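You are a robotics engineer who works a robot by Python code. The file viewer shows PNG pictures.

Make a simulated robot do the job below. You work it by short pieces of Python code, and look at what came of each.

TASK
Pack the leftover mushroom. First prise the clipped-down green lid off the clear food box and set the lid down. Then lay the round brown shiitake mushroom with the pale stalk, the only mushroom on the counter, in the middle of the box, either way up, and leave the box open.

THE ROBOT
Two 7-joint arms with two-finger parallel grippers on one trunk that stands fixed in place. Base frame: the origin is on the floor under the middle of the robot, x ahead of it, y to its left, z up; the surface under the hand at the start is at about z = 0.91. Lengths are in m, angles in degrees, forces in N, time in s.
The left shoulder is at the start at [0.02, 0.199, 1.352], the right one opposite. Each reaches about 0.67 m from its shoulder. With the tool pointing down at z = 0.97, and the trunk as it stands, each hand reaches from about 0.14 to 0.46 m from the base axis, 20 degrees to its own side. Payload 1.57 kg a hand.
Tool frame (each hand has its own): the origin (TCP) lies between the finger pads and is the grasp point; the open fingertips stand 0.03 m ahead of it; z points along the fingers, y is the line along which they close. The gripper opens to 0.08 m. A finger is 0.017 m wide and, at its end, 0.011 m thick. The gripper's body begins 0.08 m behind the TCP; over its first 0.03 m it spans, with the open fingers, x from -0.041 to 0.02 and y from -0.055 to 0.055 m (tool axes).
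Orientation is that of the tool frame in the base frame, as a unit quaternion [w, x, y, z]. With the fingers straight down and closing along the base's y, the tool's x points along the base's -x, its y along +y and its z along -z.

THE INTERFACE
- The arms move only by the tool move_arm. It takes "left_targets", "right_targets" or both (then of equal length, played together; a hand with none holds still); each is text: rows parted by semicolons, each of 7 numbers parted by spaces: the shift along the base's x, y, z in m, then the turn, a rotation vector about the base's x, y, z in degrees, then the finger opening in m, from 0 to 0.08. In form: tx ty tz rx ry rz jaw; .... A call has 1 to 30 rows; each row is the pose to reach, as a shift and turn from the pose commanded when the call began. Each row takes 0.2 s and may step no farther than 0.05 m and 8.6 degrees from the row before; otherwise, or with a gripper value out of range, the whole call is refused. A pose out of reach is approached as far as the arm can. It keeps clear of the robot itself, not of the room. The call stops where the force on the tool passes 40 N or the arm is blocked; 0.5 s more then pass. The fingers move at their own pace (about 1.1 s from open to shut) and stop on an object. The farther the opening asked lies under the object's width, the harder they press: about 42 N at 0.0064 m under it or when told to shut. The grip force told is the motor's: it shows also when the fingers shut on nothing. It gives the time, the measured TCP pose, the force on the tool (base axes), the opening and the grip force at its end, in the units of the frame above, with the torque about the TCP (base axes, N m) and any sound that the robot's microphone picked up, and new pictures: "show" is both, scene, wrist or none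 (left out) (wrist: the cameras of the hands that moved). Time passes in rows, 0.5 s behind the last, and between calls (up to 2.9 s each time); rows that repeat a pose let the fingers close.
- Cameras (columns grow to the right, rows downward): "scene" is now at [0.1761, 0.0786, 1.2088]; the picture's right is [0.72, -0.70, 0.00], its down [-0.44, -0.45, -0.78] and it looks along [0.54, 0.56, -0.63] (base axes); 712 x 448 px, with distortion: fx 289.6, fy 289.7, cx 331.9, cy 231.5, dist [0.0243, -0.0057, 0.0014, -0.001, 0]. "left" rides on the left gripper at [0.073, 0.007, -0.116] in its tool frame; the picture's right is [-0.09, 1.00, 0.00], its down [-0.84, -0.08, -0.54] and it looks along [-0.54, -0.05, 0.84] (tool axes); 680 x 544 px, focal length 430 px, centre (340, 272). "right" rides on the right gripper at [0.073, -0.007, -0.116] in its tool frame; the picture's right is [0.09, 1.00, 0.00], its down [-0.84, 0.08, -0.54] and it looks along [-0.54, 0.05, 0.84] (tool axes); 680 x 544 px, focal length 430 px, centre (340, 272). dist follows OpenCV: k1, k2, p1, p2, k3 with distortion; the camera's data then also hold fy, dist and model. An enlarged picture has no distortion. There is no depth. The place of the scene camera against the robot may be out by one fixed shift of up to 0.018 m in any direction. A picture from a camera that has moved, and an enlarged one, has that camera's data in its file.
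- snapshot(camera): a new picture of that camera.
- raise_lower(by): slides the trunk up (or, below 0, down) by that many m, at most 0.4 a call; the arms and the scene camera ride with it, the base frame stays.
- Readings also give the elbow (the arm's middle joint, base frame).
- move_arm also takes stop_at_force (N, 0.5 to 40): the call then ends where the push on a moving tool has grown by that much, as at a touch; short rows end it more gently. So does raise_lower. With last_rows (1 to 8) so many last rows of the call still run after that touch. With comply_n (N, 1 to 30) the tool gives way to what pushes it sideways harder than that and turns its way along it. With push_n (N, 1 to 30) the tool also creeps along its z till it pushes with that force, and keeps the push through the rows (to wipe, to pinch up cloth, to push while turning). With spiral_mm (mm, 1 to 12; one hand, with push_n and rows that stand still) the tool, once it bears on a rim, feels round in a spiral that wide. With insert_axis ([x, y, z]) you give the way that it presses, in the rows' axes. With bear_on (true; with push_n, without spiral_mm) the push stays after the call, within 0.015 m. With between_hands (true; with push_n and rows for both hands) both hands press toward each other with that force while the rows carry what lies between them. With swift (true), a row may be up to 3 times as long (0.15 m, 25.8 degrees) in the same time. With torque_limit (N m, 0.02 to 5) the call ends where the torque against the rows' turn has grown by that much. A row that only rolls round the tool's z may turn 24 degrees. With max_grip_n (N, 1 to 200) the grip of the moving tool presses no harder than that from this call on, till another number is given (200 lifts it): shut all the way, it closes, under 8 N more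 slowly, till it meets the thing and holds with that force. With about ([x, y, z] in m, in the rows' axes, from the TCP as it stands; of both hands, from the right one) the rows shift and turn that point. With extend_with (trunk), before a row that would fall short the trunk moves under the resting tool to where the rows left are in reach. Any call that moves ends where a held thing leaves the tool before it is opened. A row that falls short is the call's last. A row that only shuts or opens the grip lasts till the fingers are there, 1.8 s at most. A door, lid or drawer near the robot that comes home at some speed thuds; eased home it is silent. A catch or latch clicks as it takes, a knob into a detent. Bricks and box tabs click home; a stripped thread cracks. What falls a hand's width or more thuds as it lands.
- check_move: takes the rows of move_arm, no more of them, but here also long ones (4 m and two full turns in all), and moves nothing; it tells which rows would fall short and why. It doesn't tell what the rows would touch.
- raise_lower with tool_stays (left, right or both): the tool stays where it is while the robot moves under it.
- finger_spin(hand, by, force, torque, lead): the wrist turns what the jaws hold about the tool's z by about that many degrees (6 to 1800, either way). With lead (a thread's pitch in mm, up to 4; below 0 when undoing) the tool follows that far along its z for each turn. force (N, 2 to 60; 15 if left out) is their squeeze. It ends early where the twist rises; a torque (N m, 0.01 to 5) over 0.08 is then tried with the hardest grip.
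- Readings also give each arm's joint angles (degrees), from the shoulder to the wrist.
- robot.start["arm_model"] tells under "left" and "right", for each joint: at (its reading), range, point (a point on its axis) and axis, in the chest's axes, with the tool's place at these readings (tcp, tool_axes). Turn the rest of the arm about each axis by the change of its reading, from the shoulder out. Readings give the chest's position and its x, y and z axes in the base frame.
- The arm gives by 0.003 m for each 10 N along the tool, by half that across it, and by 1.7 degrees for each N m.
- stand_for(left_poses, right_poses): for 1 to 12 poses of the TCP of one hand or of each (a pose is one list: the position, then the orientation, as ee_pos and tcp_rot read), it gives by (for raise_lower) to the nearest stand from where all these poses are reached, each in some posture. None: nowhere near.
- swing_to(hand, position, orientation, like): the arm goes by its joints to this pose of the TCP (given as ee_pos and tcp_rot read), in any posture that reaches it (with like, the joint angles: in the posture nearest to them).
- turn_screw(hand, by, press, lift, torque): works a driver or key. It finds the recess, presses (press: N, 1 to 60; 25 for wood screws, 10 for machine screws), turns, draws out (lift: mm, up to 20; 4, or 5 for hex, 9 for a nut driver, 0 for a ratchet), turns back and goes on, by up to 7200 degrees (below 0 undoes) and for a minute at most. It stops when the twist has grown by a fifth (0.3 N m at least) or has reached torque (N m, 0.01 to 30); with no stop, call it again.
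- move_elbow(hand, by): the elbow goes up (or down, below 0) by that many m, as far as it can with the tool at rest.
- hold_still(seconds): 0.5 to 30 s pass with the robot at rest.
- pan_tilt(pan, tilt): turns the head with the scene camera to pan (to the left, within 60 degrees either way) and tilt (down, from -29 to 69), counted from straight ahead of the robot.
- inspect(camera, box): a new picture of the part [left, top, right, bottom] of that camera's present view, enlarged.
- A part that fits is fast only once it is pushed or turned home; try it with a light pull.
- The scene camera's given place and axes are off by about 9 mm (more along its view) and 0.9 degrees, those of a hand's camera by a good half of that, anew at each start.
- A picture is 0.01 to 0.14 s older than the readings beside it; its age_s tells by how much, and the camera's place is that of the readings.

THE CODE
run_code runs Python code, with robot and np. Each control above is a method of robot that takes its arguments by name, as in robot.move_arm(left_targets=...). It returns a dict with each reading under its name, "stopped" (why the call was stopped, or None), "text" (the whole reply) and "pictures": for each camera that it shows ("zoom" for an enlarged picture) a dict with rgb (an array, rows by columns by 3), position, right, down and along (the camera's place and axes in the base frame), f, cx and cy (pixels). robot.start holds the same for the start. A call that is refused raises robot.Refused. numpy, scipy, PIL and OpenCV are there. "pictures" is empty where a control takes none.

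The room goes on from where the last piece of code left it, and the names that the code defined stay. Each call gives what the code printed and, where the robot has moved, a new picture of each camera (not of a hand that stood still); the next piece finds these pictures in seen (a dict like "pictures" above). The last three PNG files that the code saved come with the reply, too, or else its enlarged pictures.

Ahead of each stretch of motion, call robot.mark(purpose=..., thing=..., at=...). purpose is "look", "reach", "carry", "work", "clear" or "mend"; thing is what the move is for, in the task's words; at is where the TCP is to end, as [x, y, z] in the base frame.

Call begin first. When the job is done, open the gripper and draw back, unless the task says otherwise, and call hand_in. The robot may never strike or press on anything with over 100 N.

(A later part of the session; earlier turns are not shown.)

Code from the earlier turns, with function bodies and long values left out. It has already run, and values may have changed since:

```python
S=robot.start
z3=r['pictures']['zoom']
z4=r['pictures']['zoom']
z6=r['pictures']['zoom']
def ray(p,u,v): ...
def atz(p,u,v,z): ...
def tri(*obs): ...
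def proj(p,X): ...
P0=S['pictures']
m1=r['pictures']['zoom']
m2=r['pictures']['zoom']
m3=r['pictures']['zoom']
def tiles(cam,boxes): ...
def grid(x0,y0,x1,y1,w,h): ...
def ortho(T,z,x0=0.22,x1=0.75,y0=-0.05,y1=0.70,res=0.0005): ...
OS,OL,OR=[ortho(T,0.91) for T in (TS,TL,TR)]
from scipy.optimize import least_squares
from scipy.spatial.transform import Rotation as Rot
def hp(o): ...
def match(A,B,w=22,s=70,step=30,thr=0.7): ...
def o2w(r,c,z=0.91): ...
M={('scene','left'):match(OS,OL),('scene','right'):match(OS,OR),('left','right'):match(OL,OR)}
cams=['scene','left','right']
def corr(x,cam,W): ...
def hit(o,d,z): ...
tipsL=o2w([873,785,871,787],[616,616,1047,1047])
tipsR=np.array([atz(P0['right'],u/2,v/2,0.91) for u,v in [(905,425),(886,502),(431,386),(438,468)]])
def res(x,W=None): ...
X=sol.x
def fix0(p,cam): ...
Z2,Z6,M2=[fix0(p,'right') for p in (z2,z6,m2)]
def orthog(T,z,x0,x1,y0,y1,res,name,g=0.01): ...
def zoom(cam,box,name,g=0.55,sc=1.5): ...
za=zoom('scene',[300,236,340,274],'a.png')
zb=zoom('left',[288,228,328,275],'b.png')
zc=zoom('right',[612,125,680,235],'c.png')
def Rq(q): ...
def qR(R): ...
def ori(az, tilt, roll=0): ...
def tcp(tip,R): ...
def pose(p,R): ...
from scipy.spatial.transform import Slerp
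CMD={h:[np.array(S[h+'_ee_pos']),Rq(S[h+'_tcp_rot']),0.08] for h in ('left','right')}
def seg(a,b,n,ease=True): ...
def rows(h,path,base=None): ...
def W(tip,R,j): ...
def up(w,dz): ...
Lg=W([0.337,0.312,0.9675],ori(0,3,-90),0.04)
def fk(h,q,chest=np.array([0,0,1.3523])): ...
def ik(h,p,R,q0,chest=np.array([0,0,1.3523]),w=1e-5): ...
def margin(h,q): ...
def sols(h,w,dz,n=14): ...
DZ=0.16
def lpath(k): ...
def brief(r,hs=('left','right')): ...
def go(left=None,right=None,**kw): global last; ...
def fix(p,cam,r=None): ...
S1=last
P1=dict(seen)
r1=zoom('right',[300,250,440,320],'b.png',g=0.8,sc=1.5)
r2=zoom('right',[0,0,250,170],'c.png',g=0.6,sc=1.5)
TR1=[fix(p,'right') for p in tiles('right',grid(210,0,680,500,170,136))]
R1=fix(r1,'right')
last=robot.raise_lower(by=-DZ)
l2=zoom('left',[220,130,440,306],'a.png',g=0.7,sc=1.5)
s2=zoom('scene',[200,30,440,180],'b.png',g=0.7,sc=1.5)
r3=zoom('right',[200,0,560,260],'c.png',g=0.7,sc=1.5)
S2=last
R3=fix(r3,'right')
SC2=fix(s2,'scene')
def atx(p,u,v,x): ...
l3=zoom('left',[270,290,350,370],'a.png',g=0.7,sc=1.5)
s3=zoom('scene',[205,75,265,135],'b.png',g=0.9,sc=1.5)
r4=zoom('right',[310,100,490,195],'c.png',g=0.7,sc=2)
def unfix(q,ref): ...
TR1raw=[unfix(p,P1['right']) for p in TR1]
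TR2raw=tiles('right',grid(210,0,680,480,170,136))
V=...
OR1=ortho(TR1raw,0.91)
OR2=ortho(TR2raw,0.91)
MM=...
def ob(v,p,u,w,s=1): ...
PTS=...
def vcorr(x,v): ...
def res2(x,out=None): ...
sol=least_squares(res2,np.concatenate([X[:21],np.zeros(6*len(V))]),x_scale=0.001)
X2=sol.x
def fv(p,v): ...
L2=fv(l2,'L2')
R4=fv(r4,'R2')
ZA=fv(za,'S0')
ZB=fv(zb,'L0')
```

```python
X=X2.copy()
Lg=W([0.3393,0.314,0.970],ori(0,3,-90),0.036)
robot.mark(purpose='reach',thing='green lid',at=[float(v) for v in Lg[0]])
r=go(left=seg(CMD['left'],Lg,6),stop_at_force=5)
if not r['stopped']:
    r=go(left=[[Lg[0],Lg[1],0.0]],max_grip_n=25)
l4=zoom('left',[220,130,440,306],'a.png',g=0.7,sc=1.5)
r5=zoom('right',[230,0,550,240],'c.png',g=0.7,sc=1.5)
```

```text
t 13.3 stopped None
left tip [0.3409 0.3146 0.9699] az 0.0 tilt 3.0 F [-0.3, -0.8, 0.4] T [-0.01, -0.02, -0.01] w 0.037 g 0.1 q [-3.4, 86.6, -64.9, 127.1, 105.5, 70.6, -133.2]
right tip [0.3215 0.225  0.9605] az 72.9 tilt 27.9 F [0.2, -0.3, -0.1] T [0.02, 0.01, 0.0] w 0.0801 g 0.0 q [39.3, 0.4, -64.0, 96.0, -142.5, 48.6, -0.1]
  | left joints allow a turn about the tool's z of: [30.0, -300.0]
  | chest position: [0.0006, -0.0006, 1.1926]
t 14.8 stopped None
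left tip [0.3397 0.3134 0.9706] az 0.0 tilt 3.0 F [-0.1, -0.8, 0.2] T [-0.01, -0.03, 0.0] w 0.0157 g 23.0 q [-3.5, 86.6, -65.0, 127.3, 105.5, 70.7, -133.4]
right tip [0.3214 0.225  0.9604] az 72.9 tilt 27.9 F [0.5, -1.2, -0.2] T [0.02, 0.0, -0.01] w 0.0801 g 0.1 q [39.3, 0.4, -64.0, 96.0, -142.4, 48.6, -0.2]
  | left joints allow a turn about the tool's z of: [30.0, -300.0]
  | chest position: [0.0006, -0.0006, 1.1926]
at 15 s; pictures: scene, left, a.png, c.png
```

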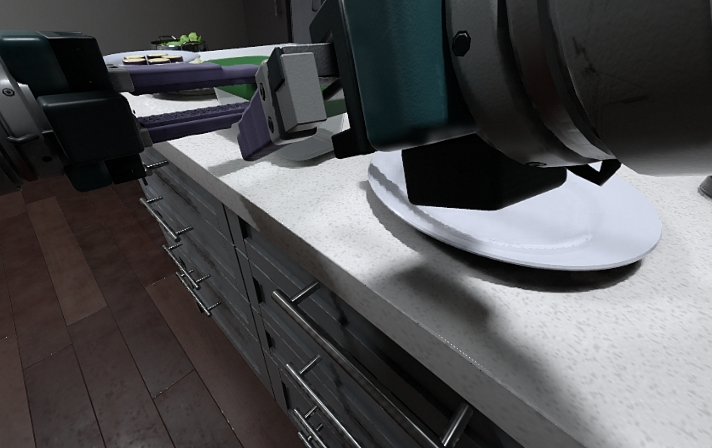

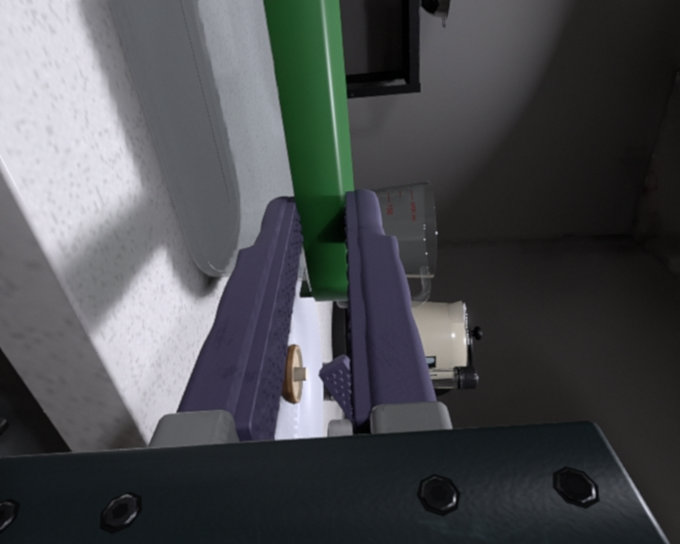

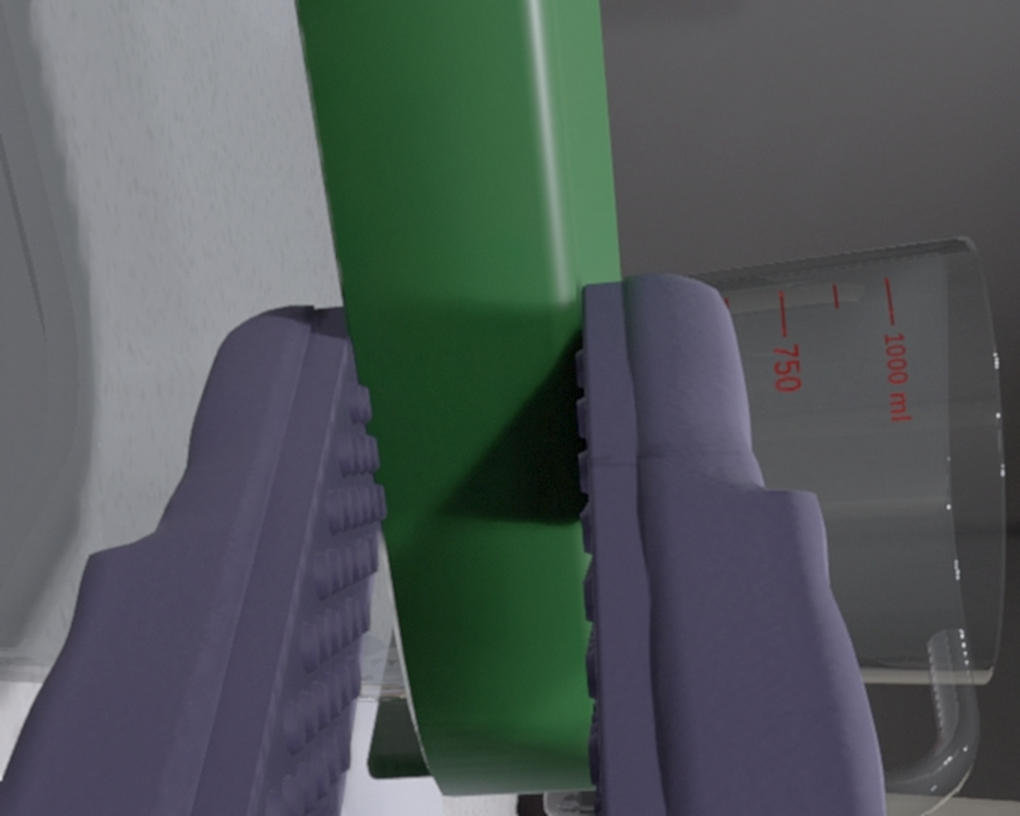

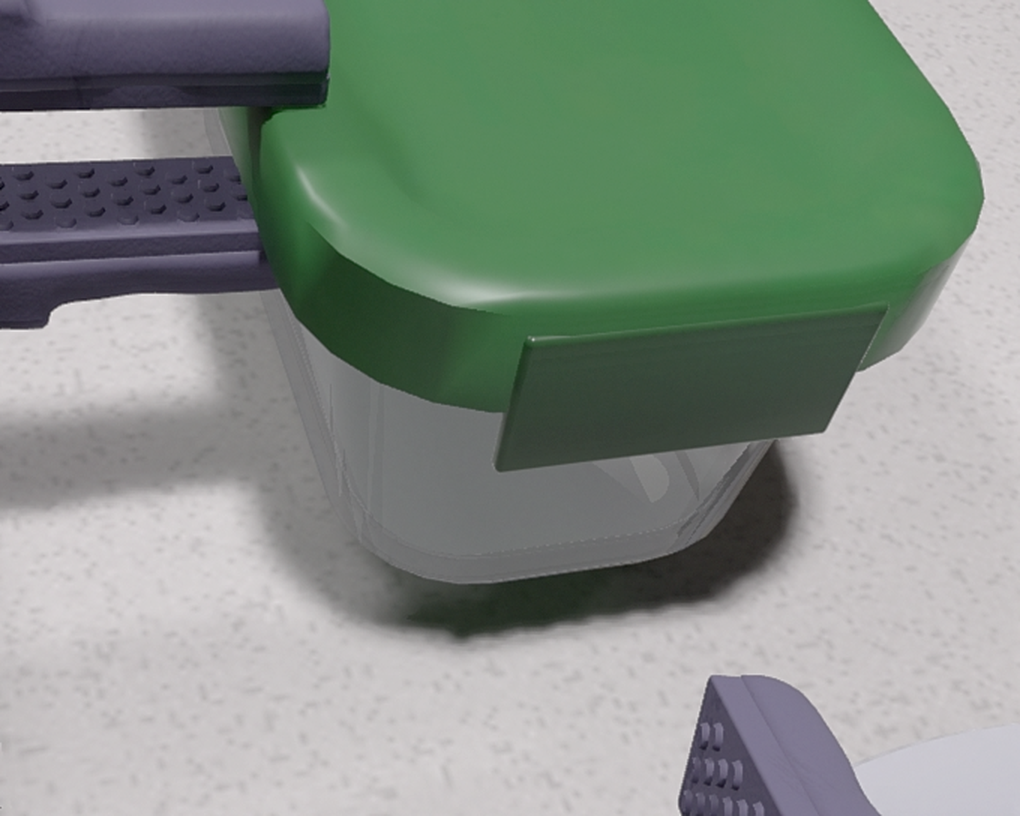

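```python
Ld=W([0.311,0.325,0.970],ori(-17,3,-90),0.0)
Rg=W([0.3487,0.3114,0.9195],ori(73,26),0.08)
print(robot.check_move(left_targets=rows('left',[Ld,Ld]),right_targets=rows('right',[CMD['right'],Rg]))['text'])
robot.mark(purpose='work',thing='clear food box',at=[float(v) for v in Ld[0]])
r=go(left=seg(CMD['left'],Ld,8))
l5=zoom('left',[150,130,440,362],'a.png',g=0.7,sc=1.5)
r6=zoom('right',[220,20,470,220],'c.png',g=0.7,sc=2)
```

```text
every row is in reach
t 16.7 stopped None
left tip [0.3116 0.3246 0.97  ] az -17.0 tilt 2.5 F [1.2, 0.2, 1.1] T [-0.02, -0.19, 0.01] w 0.0156 g 23.4 q [-7.4, 96.0, -68.2, 114.0, 80.5, 69.6, -104.6]
right tip [0.3217 0.2251 0.9605] az 72.9 tilt 27.9 F [0.1, 0.2, 0.3] T [0.02, -0.01, -0.01] w 0.0801 g 0.0 q [39.3, 0.4, -64.0, 96.0, -142.4, 48.6, -0.2]
  | left joints allow a turn about the tool's z of: [60.0, -270.0]
  | chest position: [0.0007, -0.0005, 1.1926]
at 17 s; pictures: scene, left, a.png, c.png
```

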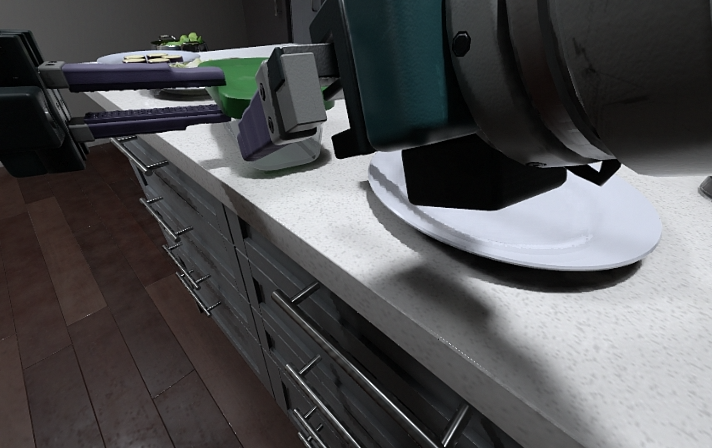

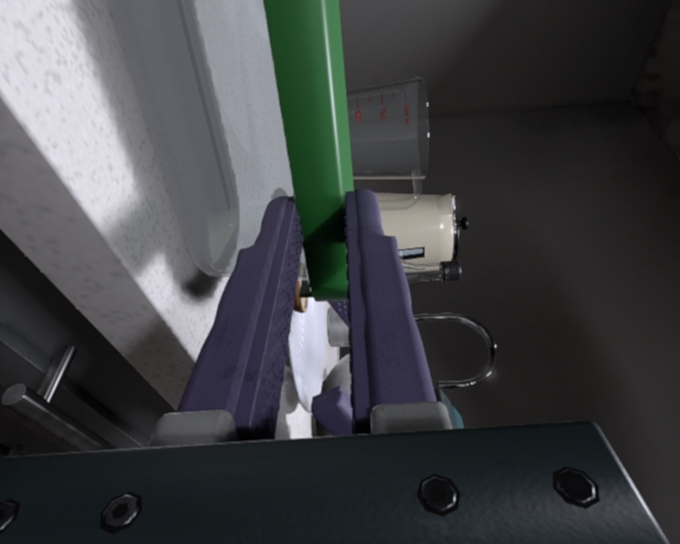

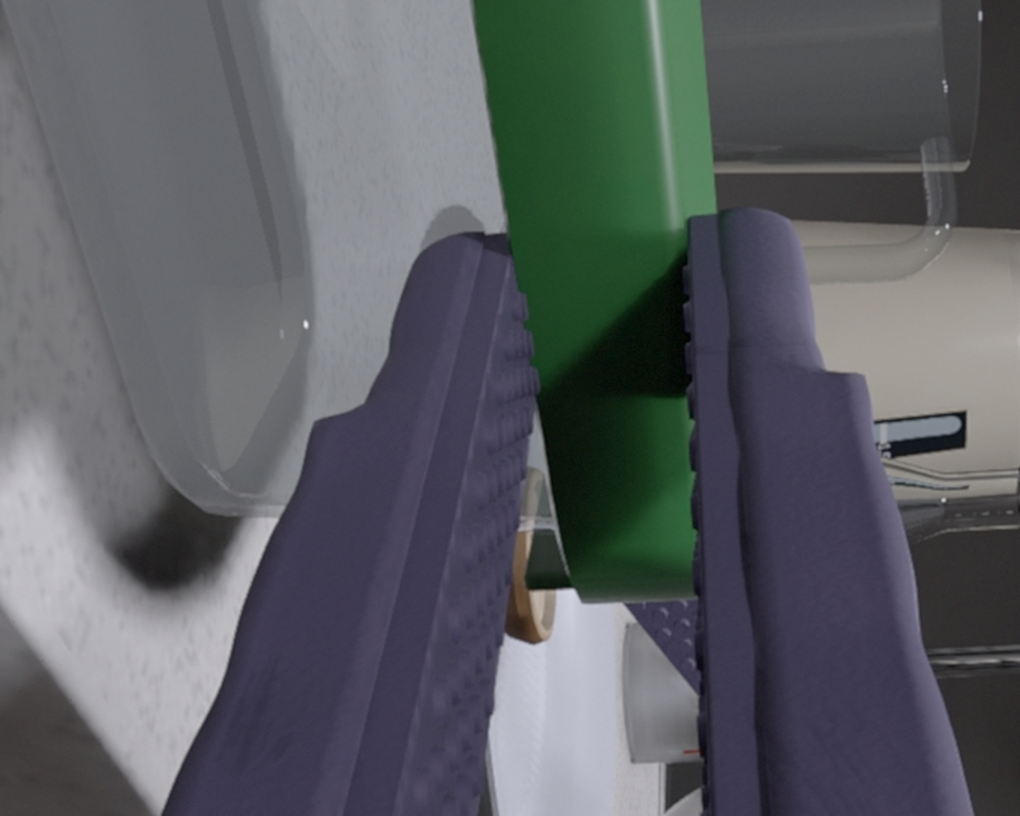

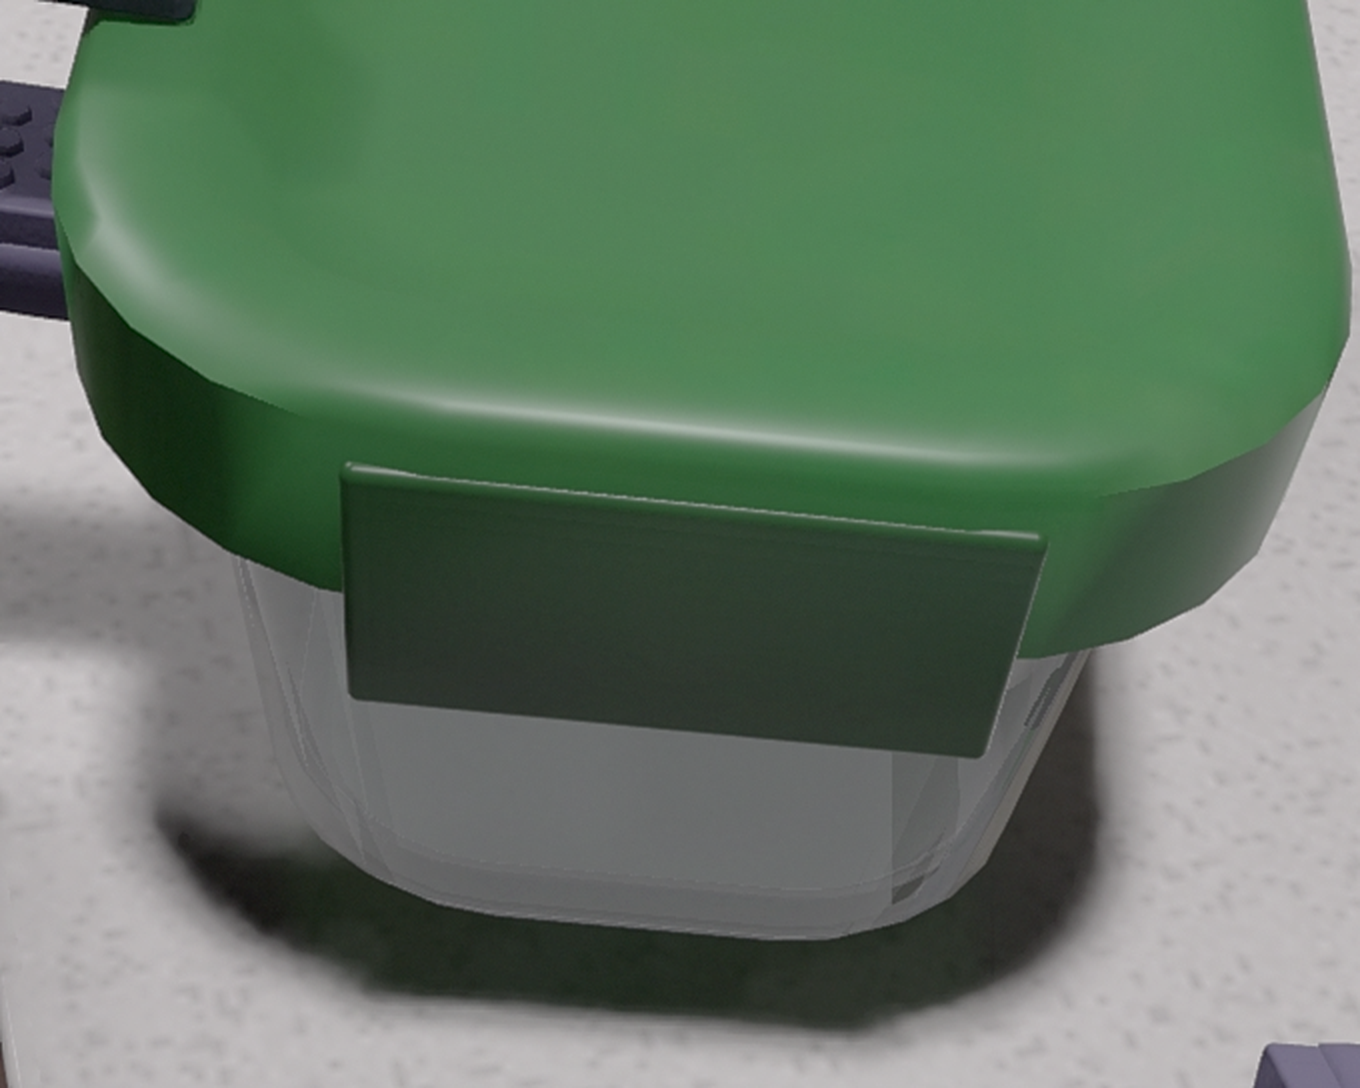

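```python
R6=fix(r6,'right')
a=atz(R6,352/2,698/2,0.951);b=atz(R6,982/2,757/2,0.951);c=atz(R6,348/2,468/2,0.972);d=atz(R6,1044/2,538/2,0.972)
print(a,b,c,d,np.linalg.norm(a-b),np.degrees(np.arctan2((b-a)[1],(b-a)[0])),np.degrees(np.arctan2((d-c)[1],(d-c)[0])))
RR=Rq(last['right_tcp_rot']);pr=np.array(last['right_ee_pos'])
print(RR.inv().apply((a+b)/2-pr),RR.inv().apply((c+d)/2-pr))
pf=fix(robot.snapshot(camera='right')['pictures']['right'],'right')
for uv in [(905,425),(886,502),(431,386),(438,468)]:
    o,dd=ray(pf,uv[0]/2,uv[1]/2);o=RR.inv().apply(o-pr);dd=RR.inv().apply(dd);print(o+dd*(0.0294-o[2])/dd[2])
for uv in [(310,824),(362,867),(433,902),(500,915),(825,940),(895,922),(950,897),(987,861)]:
    p=atz(R6,uv[0]/2,uv[1]/2,0.9094);print(p,RR.inv().apply(p-pr))
```

```text
[0.311  0.2734 0.951 ] [0.3582 0.2587 0.951 ] [0.3115 0.2742 0.972 ] [0.3585 0.2594 0.972 ] 0.04940350014159613 -17.31865998085158 -17.495829009330677
[0.0117 0.0004 0.0724] [0.0306 0.0007 0.0633]
[0.0078 0.0389 0.0294]
[-0.0078  0.0389  0.0294]
[ 0.008  -0.0432  0.0294]
[-0.0078 -0.043   0.0294]
[0.3106 0.2988 0.9094] [-0.0136 -0.0323  0.1133]
[0.3145 0.2925 0.9094] [-0.0159 -0.0267  0.109 ]
[0.3203 0.287  0.9094] [-0.0176 -0.0195  0.1058]
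[0.3263 0.2842 0.9094] [-0.0181 -0.013   0.105 ]
[0.3566 0.2753 0.9094] [-0.018   0.0185  0.1054]
[0.364  0.2761 0.9094] [-0.0167  0.0254  0.108 ]
[0.3704 0.2781 0.9094] [-0.0149  0.031   0.1114]
[0.3756 0.2819 0.9094] [-0.0125  0.0348  0.1159]
at 17 s; pictures: none, as the robot has not moved
```

```python
AZ=72.8
ub=np.array([np.cos(np.radians(AZ)),np.sin(np.radians(AZ)),0]);vb=np.array([ub[1],-ub[0],0])
tab=np.array([0.3346,0.266,0.0])+0.0012*vb
def RW(s,z,j=0.08,lat=0): return W(tab+s*ub+lat*vb+[0,0,z],ori(AZ,21),j)
from scipy.interpolate import CubicSpline
def curve(ws,n):
    P=np.array([w[0] for w in ws]);d=np.r_[0,np.cumsum([max(np.linalg.norm(b[0]-a[0]),0.25*(b[1]*a[1].inv()).magnitude(),1e-4) for a,b in zip(ws,ws[1:])])];d/=d[-1]
    from scipy.interpolate import PchipInterpolator
    cs=PchipInterpolator(d,P);sl=Slerp(d,Rot.concatenate([w[1] for w in ws]));out=[]
    for i in range(1,n+1):
        s=i/n;s=min(1,0.5*s+0.5*(3*s*s-2*s**3));out.append([cs(s),sl(s),float(np.interp(s,d,[w[2] for w in ws]))])
    return out
p1=curve([CMD['right'],RW(-0.005,0.926),RW(0.016,0.9198)],8)
c=robot.check_move(right_targets=rows('right',p1+[RW(0.052,0.9195)]))['text'];print(c)
robot.mark(purpose='reach',thing='clear food box',at=[float(v) for v in RW(0.052,0.9195)[0]])
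if c.startswith('every'):
    r=go(right=p1)
    r7=zoom('right',[150,130,520,400],'c.png',g=0.7,sc=2)
    l6=zoom('left',[100,160,400,400],'a.png',g=0.7,sc=1.5)
```

```text
every row is in reach
t 18.7 stopped None
left tip [0.3115 0.3246 0.97  ] az -17.0 tilt 2.6 F [0.8, -0.4, 0.8] T [-0.04, -0.2, -0.03] w 0.0156 g 23.8 q [-7.3, 96.0, -68.2, 114.1, 80.6, 69.6, -104.8]
right tip [0.3413 0.2813 0.9206] az 72.7 tilt 21.0 F [1.5, -0.2, 0.6] T [0.01, 0.01, 0.03] w 0.0801 g 0.0 q [39.9, -10.6, -69.9, 67.1, -133.5, 23.4, -13.9]
  | right joints allow a turn about the tool's z of: [40.0, -220.0]
  | chest position: [0.0007, -0.0005, 1.1926]
at 19 s; pictures: scene, right, c.png, a.png
```

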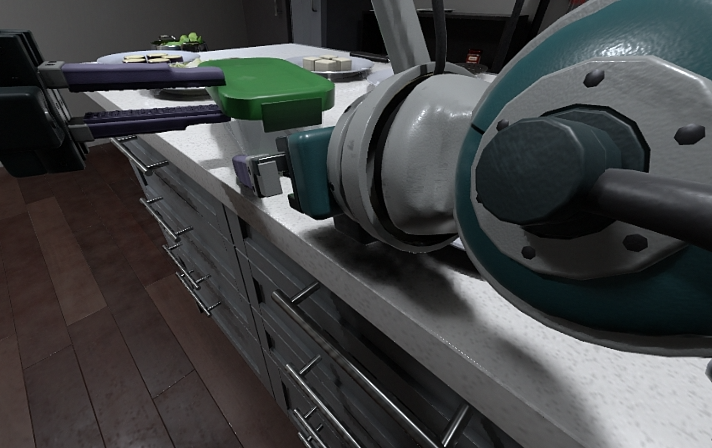

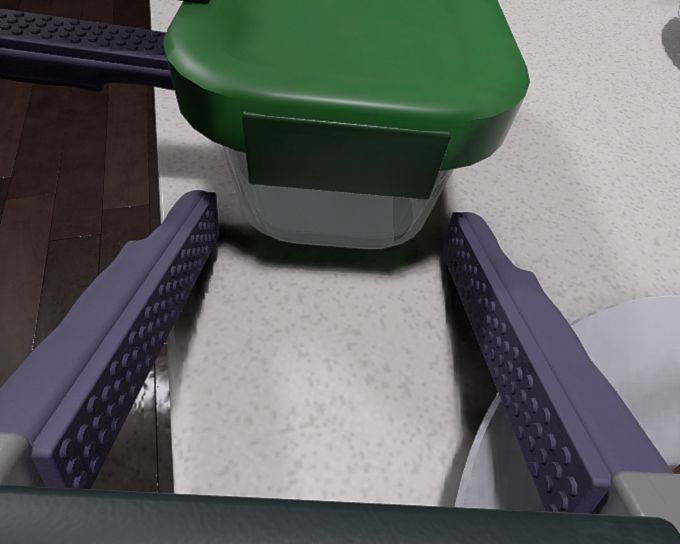

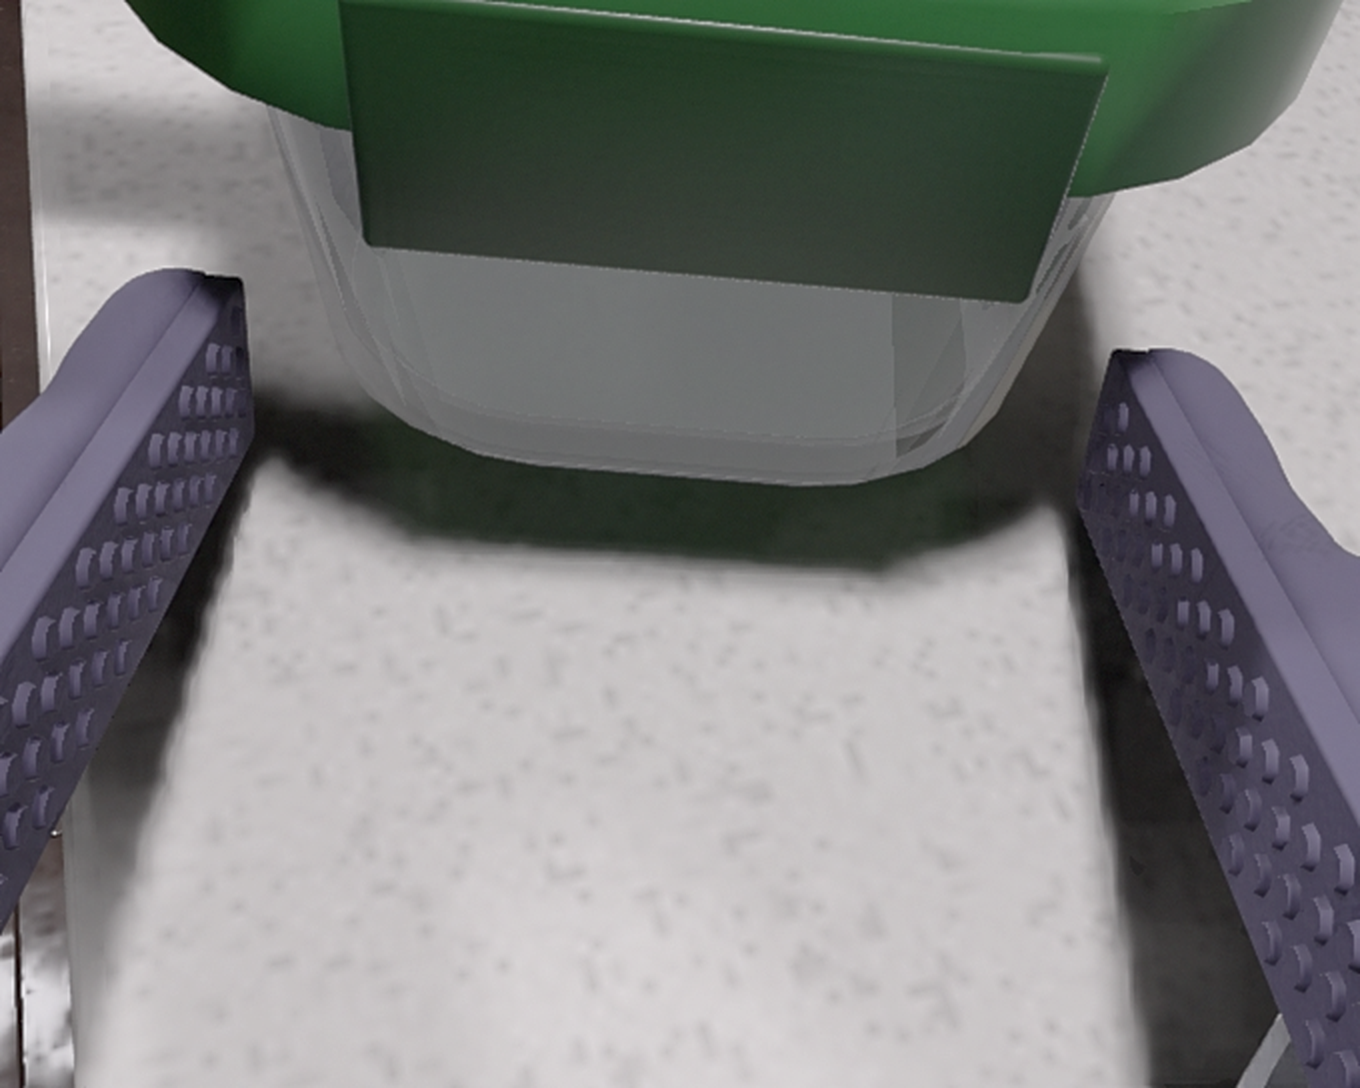

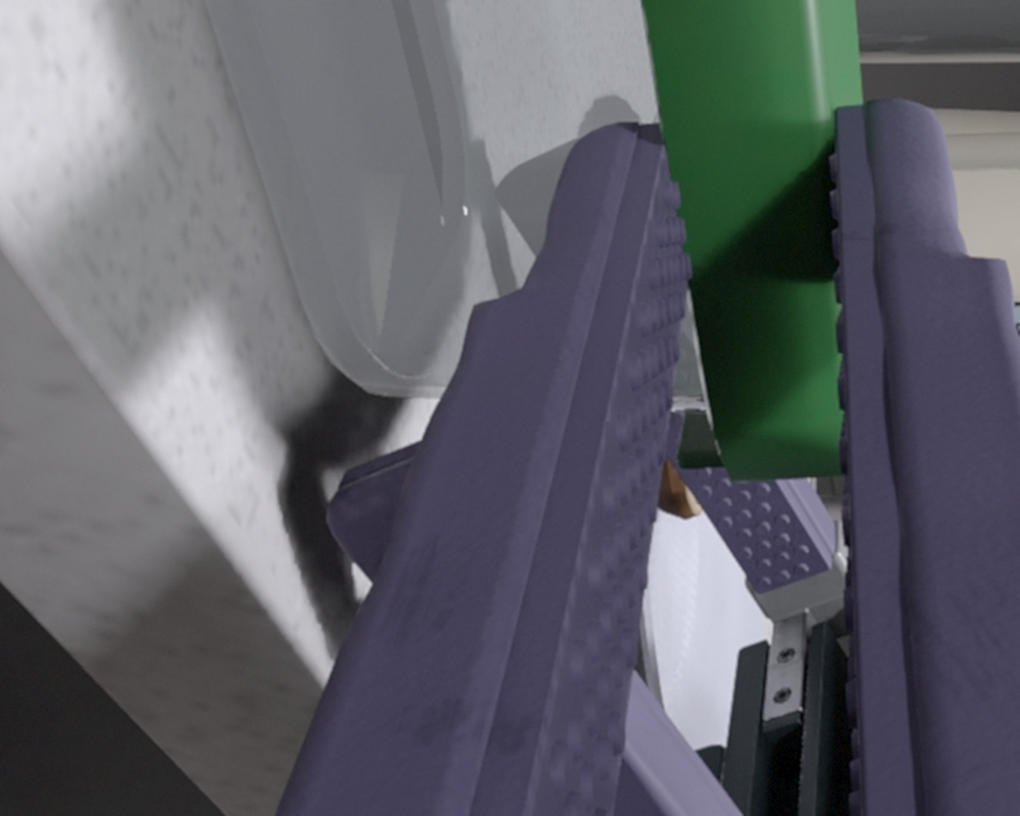

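```python
R7=fix(r7,'right');RR=Rq(last['right_tcp_rot']);pr=np.array(last['right_ee_pos'])
a=atz(R7,367/2,244/2,0.951);b=atz(R7,1025/2,302/2,0.951);tb=RR.inv().apply((a+b)/2-pr)
ff=[]
for uv in [(242,279),(1113,351)]:
    o,dd=ray(R7,uv[0]/2,uv[1]/2);o=RR.inv().apply(o-pr);dd=RR.inv().apply(dd);ff.append(o+dd*(0.0294-o[2])/dd[2])
off=tb[1]-np.mean(ff,0)[1];print(tb,np.mean(ff,0),off,np.linalg.norm(a-b))
lat=float(np.clip(off,-0.002,0.002))
r=go(right=curve([CMD['right'],RW(0.025,0.9193,lat=lat),RW(0.054,0.9193,lat=lat)],10),stop_at_force=4)
r8=zoom('right',[150,130,520,400],'c.png',g=0.7,sc=1.5)
l7=zoom('left',[100,160,400,400],'a.png',g=0.7,sc=1.5)
```

```text
[ 0.0229 -0.0019  0.0048] [ 0.0086 -0.0022  0.0294] 0.00022545007194803963 0.050243500785056856
t 21.6 stopped None
left tip [0.3115 0.3246 0.97  ] az -17.0 tilt 2.6 F [-0.8, -0.8, 2.1] T [-0.08, -0.19, -0.02] w 0.0156 g 23.1 q [-7.3, 96.0, -68.2, 114.1, 80.7, 69.6, -104.8]
right tip [0.3516 0.3169 0.9207] az 72.7 tilt 21.0 F [-0.6, 0.0, 0.8] T [-0.03, 0.0, 0.03] w 0.0801 g 0.0 q [57.8, -20.1, -95.4, 48.1, -122.5, 6.1, 5.4]
  | right joints allow a turn about the tool's z of: [0.0, -230.0]
  | chest position: [0.0007, -0.0005, 1.1923]
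at 22 s; pictures: scene, right, c.png, a.png
```

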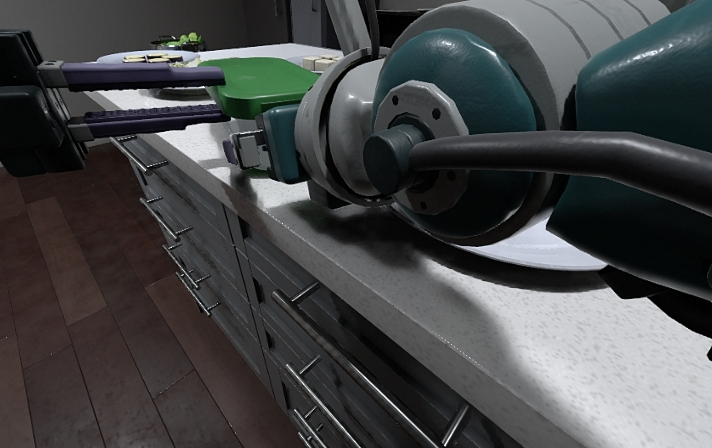

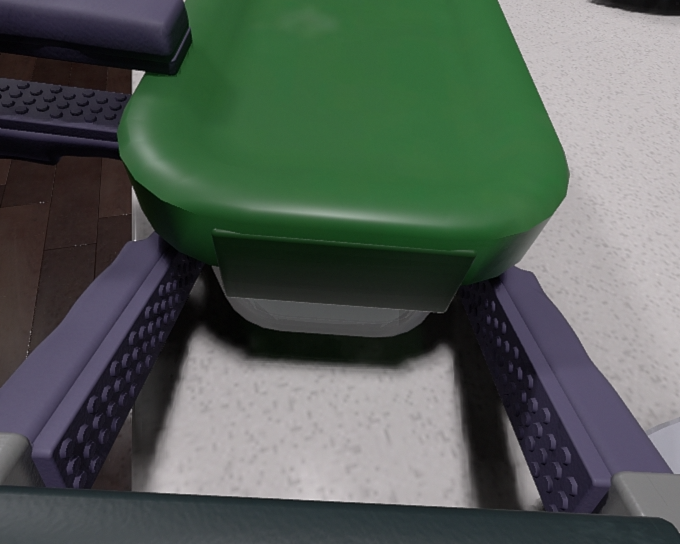

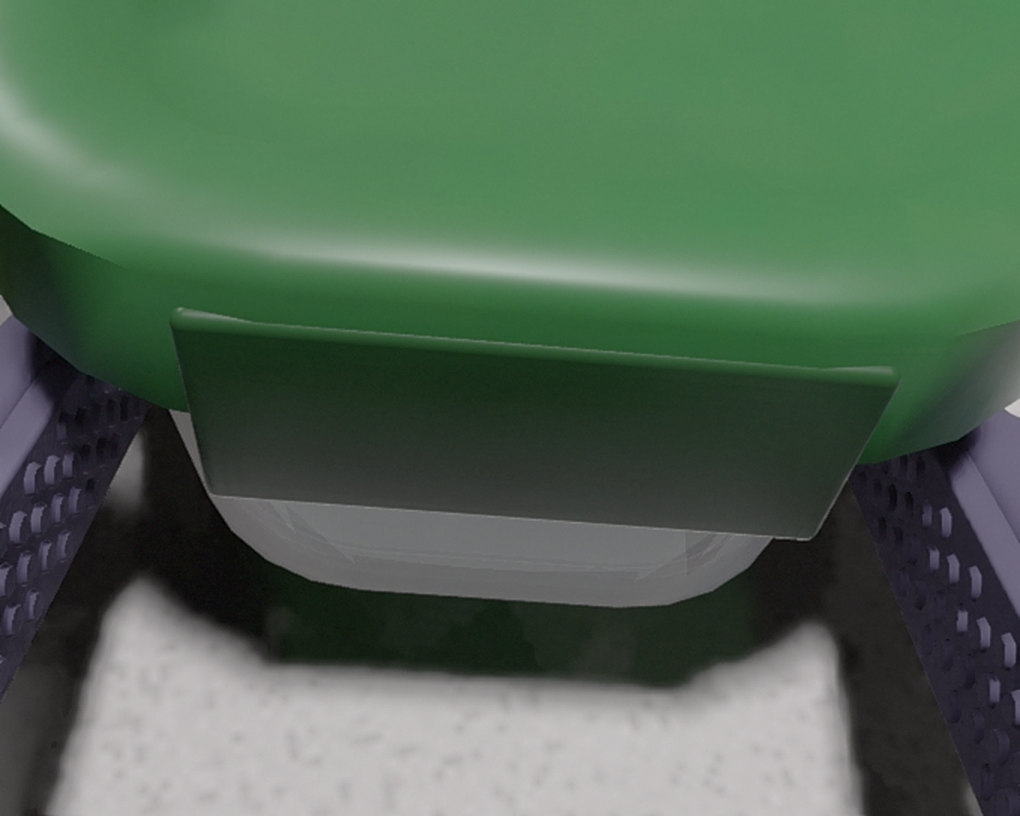

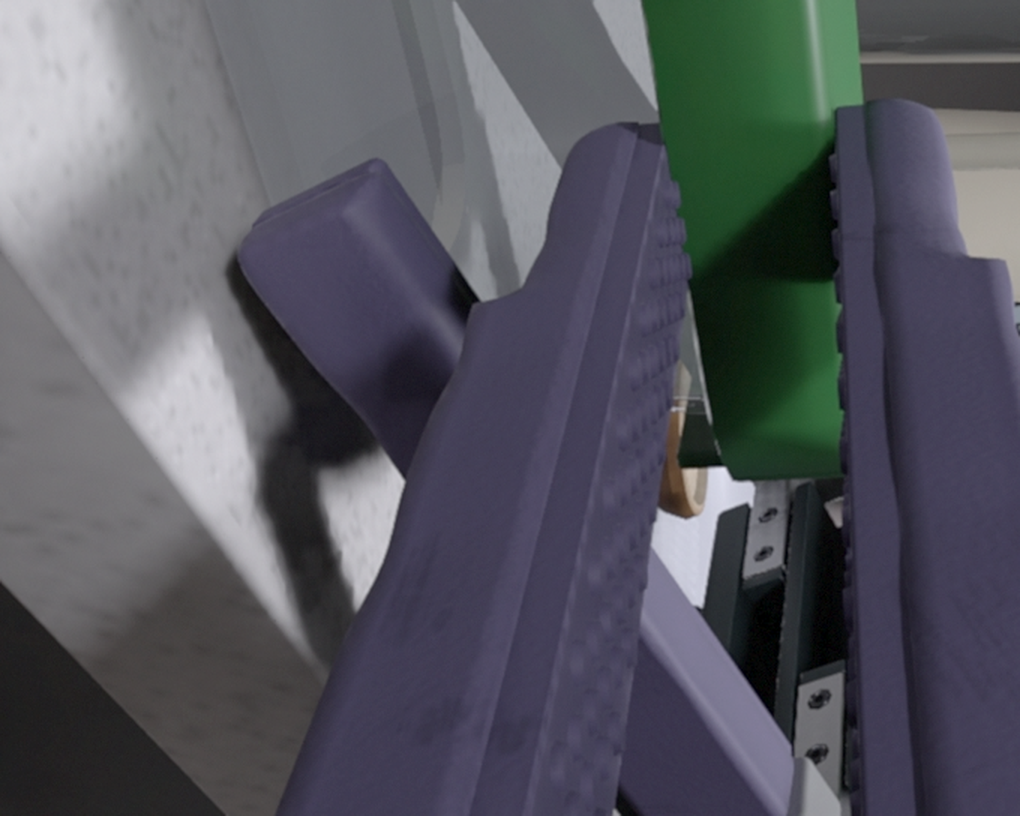

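```python
r=go(right=[[CMD['right'][0],CMD['right'][1],0.0]],max_grip_n=40)
def Lprise(ang,dz=0):
    piv=np.array([0.311,0.325,0.975])+0.083*vb;D=Rot.from_rotvec(ub*np.radians(ang))
    return [piv+D.apply(Ld[0]-piv)+[0,0,dz],D*Ld[1],0.0]
print(Lprise(6,0.004)[0],Ld[0])
if 0.065<r['right_grip_width']<0.08 and not r['stopped']:
    robot.mark(purpose='work',thing='green lid',at=[float(v) for v in Lprise(6,0.004)[0]])
    r=go(left=[Lprise(6*s,0.004*s) for s in np.linspace(0,1,9)[1:]],stop_at_force=28,max_grip_n=40)
    r8=zoom('right',[100,60,600,400],'c.png',g=0.7,sc=1.5)
    l7=zoom('left',[100,100,450,380],'a.png',g=0.7,sc=1.5)
    s7=zoom('scene',[170,40,330,190],'b.png',g=0.7,sc=1.5)
```

```text
t 22.7 stopped None
left tip [0.3115 0.3247 0.97  ] az -16.9 tilt 2.6 F [-0.5, -0.1, 1.9] T [-0.09, -0.2, 0.03] w 0.0156 g 23.7 q [-7.3, 96.0, -68.2, 114.1, 80.7, 69.7, -104.8]
right tip [0.3507 0.3169 0.9208] az 72.6 tilt 21.0 F [-1.3, -2.2, 2.6] T [0.0, -0.07, 0.0] w 0.0755 g 42.2 q [58.1, -20.3, -96.0, 47.7, -121.8, 5.7, 5.3]
  | right joints allow a turn about the tool's z of: [0.0, -230.0]
  | chest position: [0.0007, -0.0006, 1.1924]
[0.2826 0.3337 0.9874] [0.2824 0.3338 0.9716]
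t 25.0 stopped None
left tip [0.3108 0.3245 0.98  ] az -17.0 tilt 9.0 F [0.5, -0.1, -13.4] T [0.19, -0.19, 0.03] w 0.0156 g 42.3 q [3.1, 103.7, -76.3, 121.3, 83.5, 62.0, -104.6]
right tip [0.3483 0.3177 0.9277] az 73.7 tilt 20.3 F [0.5, 0.5, 12.2] T [0.34, 1.02, -0.02] w 0.0755 g 42.3 q [58.6, -19.9, -96.6, 48.7, -119.6, 5.0, 6.2]
  | left joints allow a turn about the tool's z of: [60.0, -90.0]
  | chest position: [-0.0004, -0.0003, 1.1941]
  | heard: pop
at 25 s; pictures: scene, right, left, c.png, a.png, b.png
```

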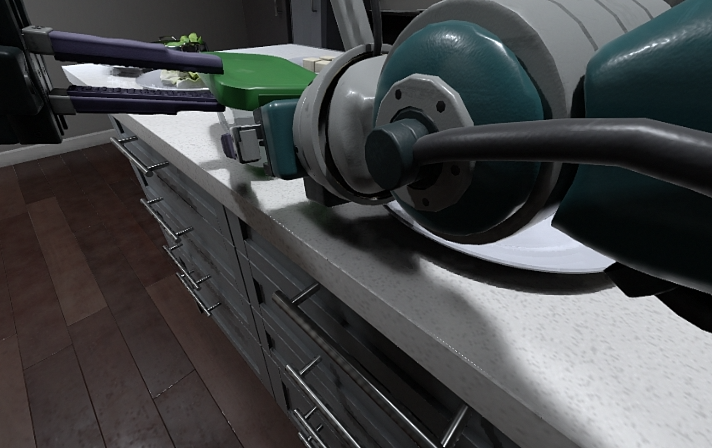

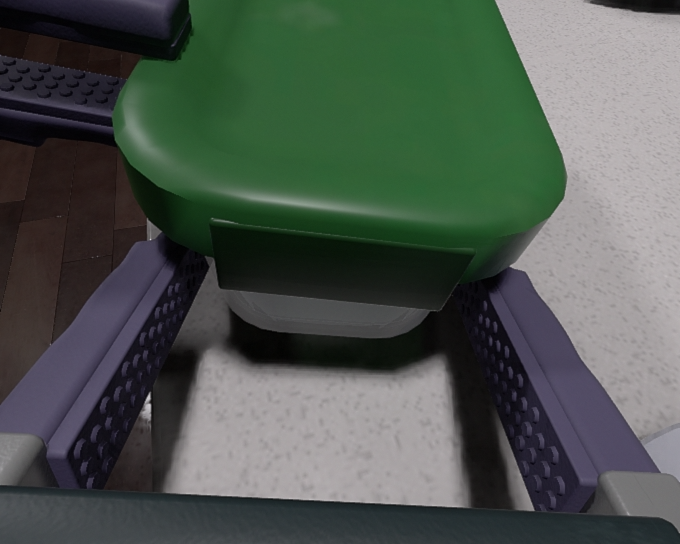

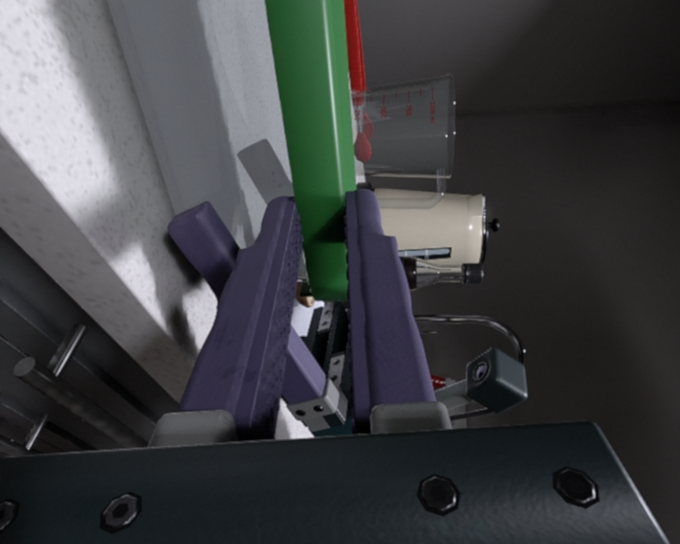

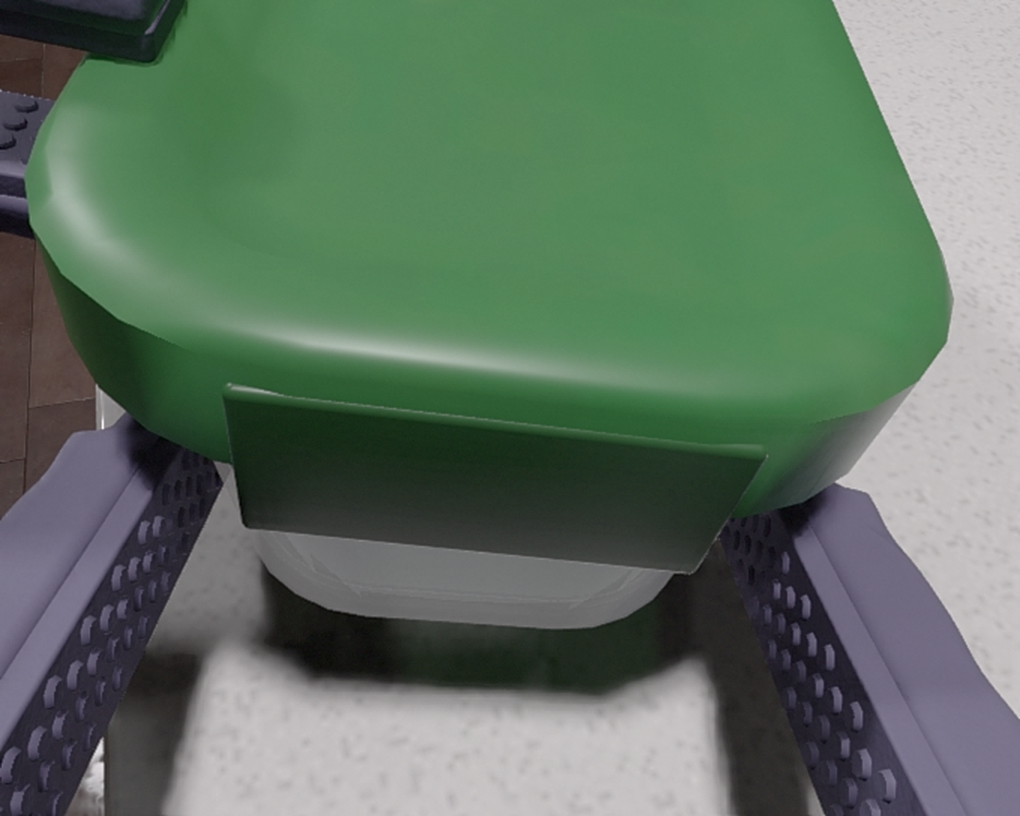

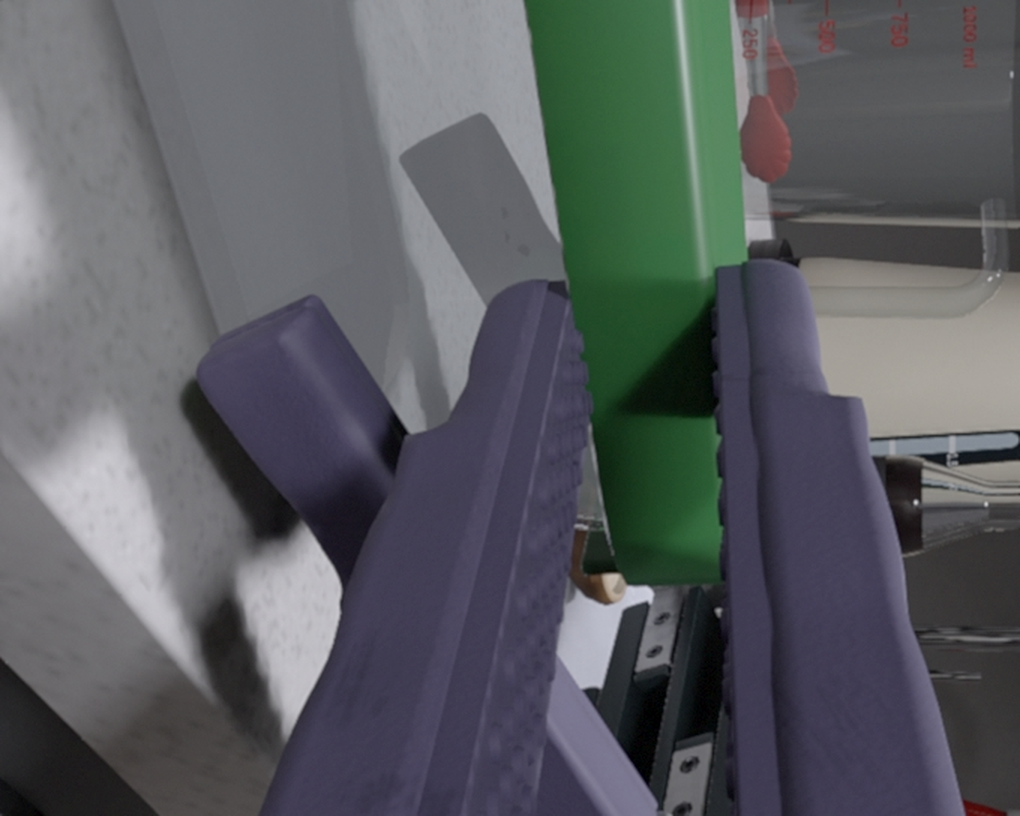

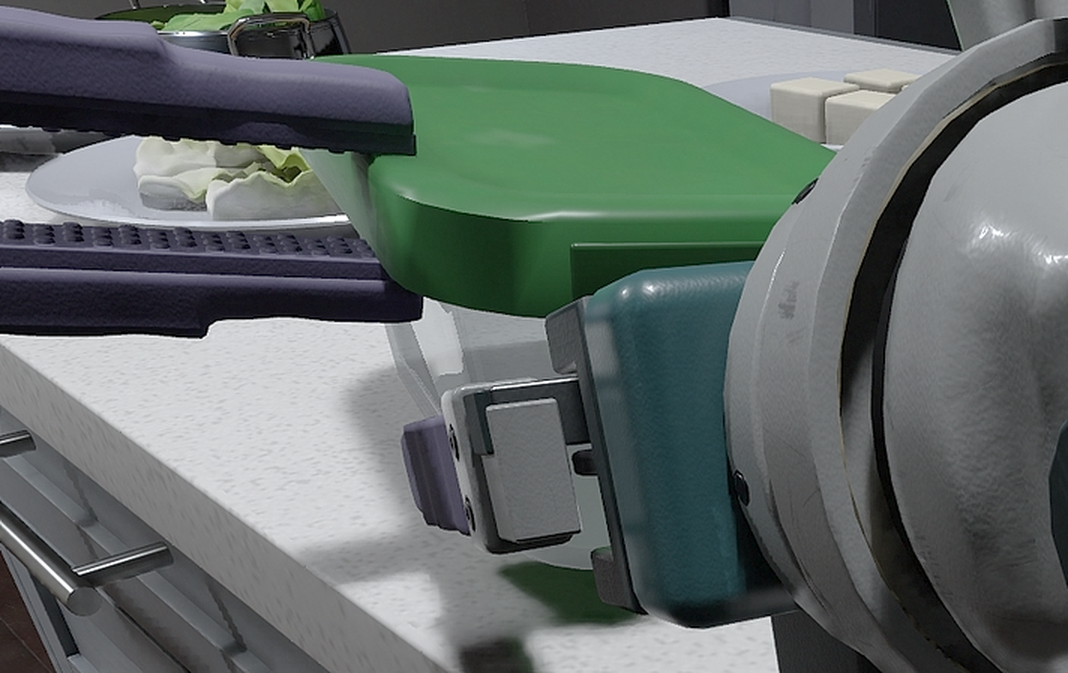

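```python
Rhold=list(CMD['right'])
robot.mark(purpose='work',thing='green lid',at=[float(v) for v in Lprise(7,0.009)[0]])
ss=np.linspace(0,1,8)[1:]
r=go(left=[Lprise(6+1*s,0.004+0.005*s) for s in ss],right=[up(Rhold,-0.004*s) for s in ss],stop_at_force=18)
r8=zoom('right',[100,60,600,400],'c.png',g=0.7,sc=1.5)
l7=zoom('left',[50,0,500,380],'a.png',g=0.7,sc=1.5)
s7=zoom('scene',[170,30,330,190],'b.png',g=0.7,sc=1.5)
```

```text
resync right
t 27.4 stopped None
left tip [0.3103 0.3248 0.9852] az -17.1 tilt 10.2 F [-1.5, -0.9, -20.1] T [0.18, 0.1, -0.03] w 0.0157 g 41.8 q [19.9, 105.9, -88.6, 123.5, 81.6, 55.5, -103.4]
right tip [0.3489 0.3183 0.9292] az 73.5 tilt 19.7 F [1.0, 2.2, 19.6] T [0.54, 1.17, -0.05] w 0.0754 g 41.3 q [58.9, -19.6, -96.7, 49.5, -123.4, 4.6, 10.7]
  | left joints allow a turn about the tool's z of: [70.0, -10.0]
  | right joints allow a turn about the tool's z of: [0.0, -230.0]
  | chest position: [0.0001, 0.0003, 1.1925]
at 27 s; pictures: scene, left, c.png, a.png, b.png
```

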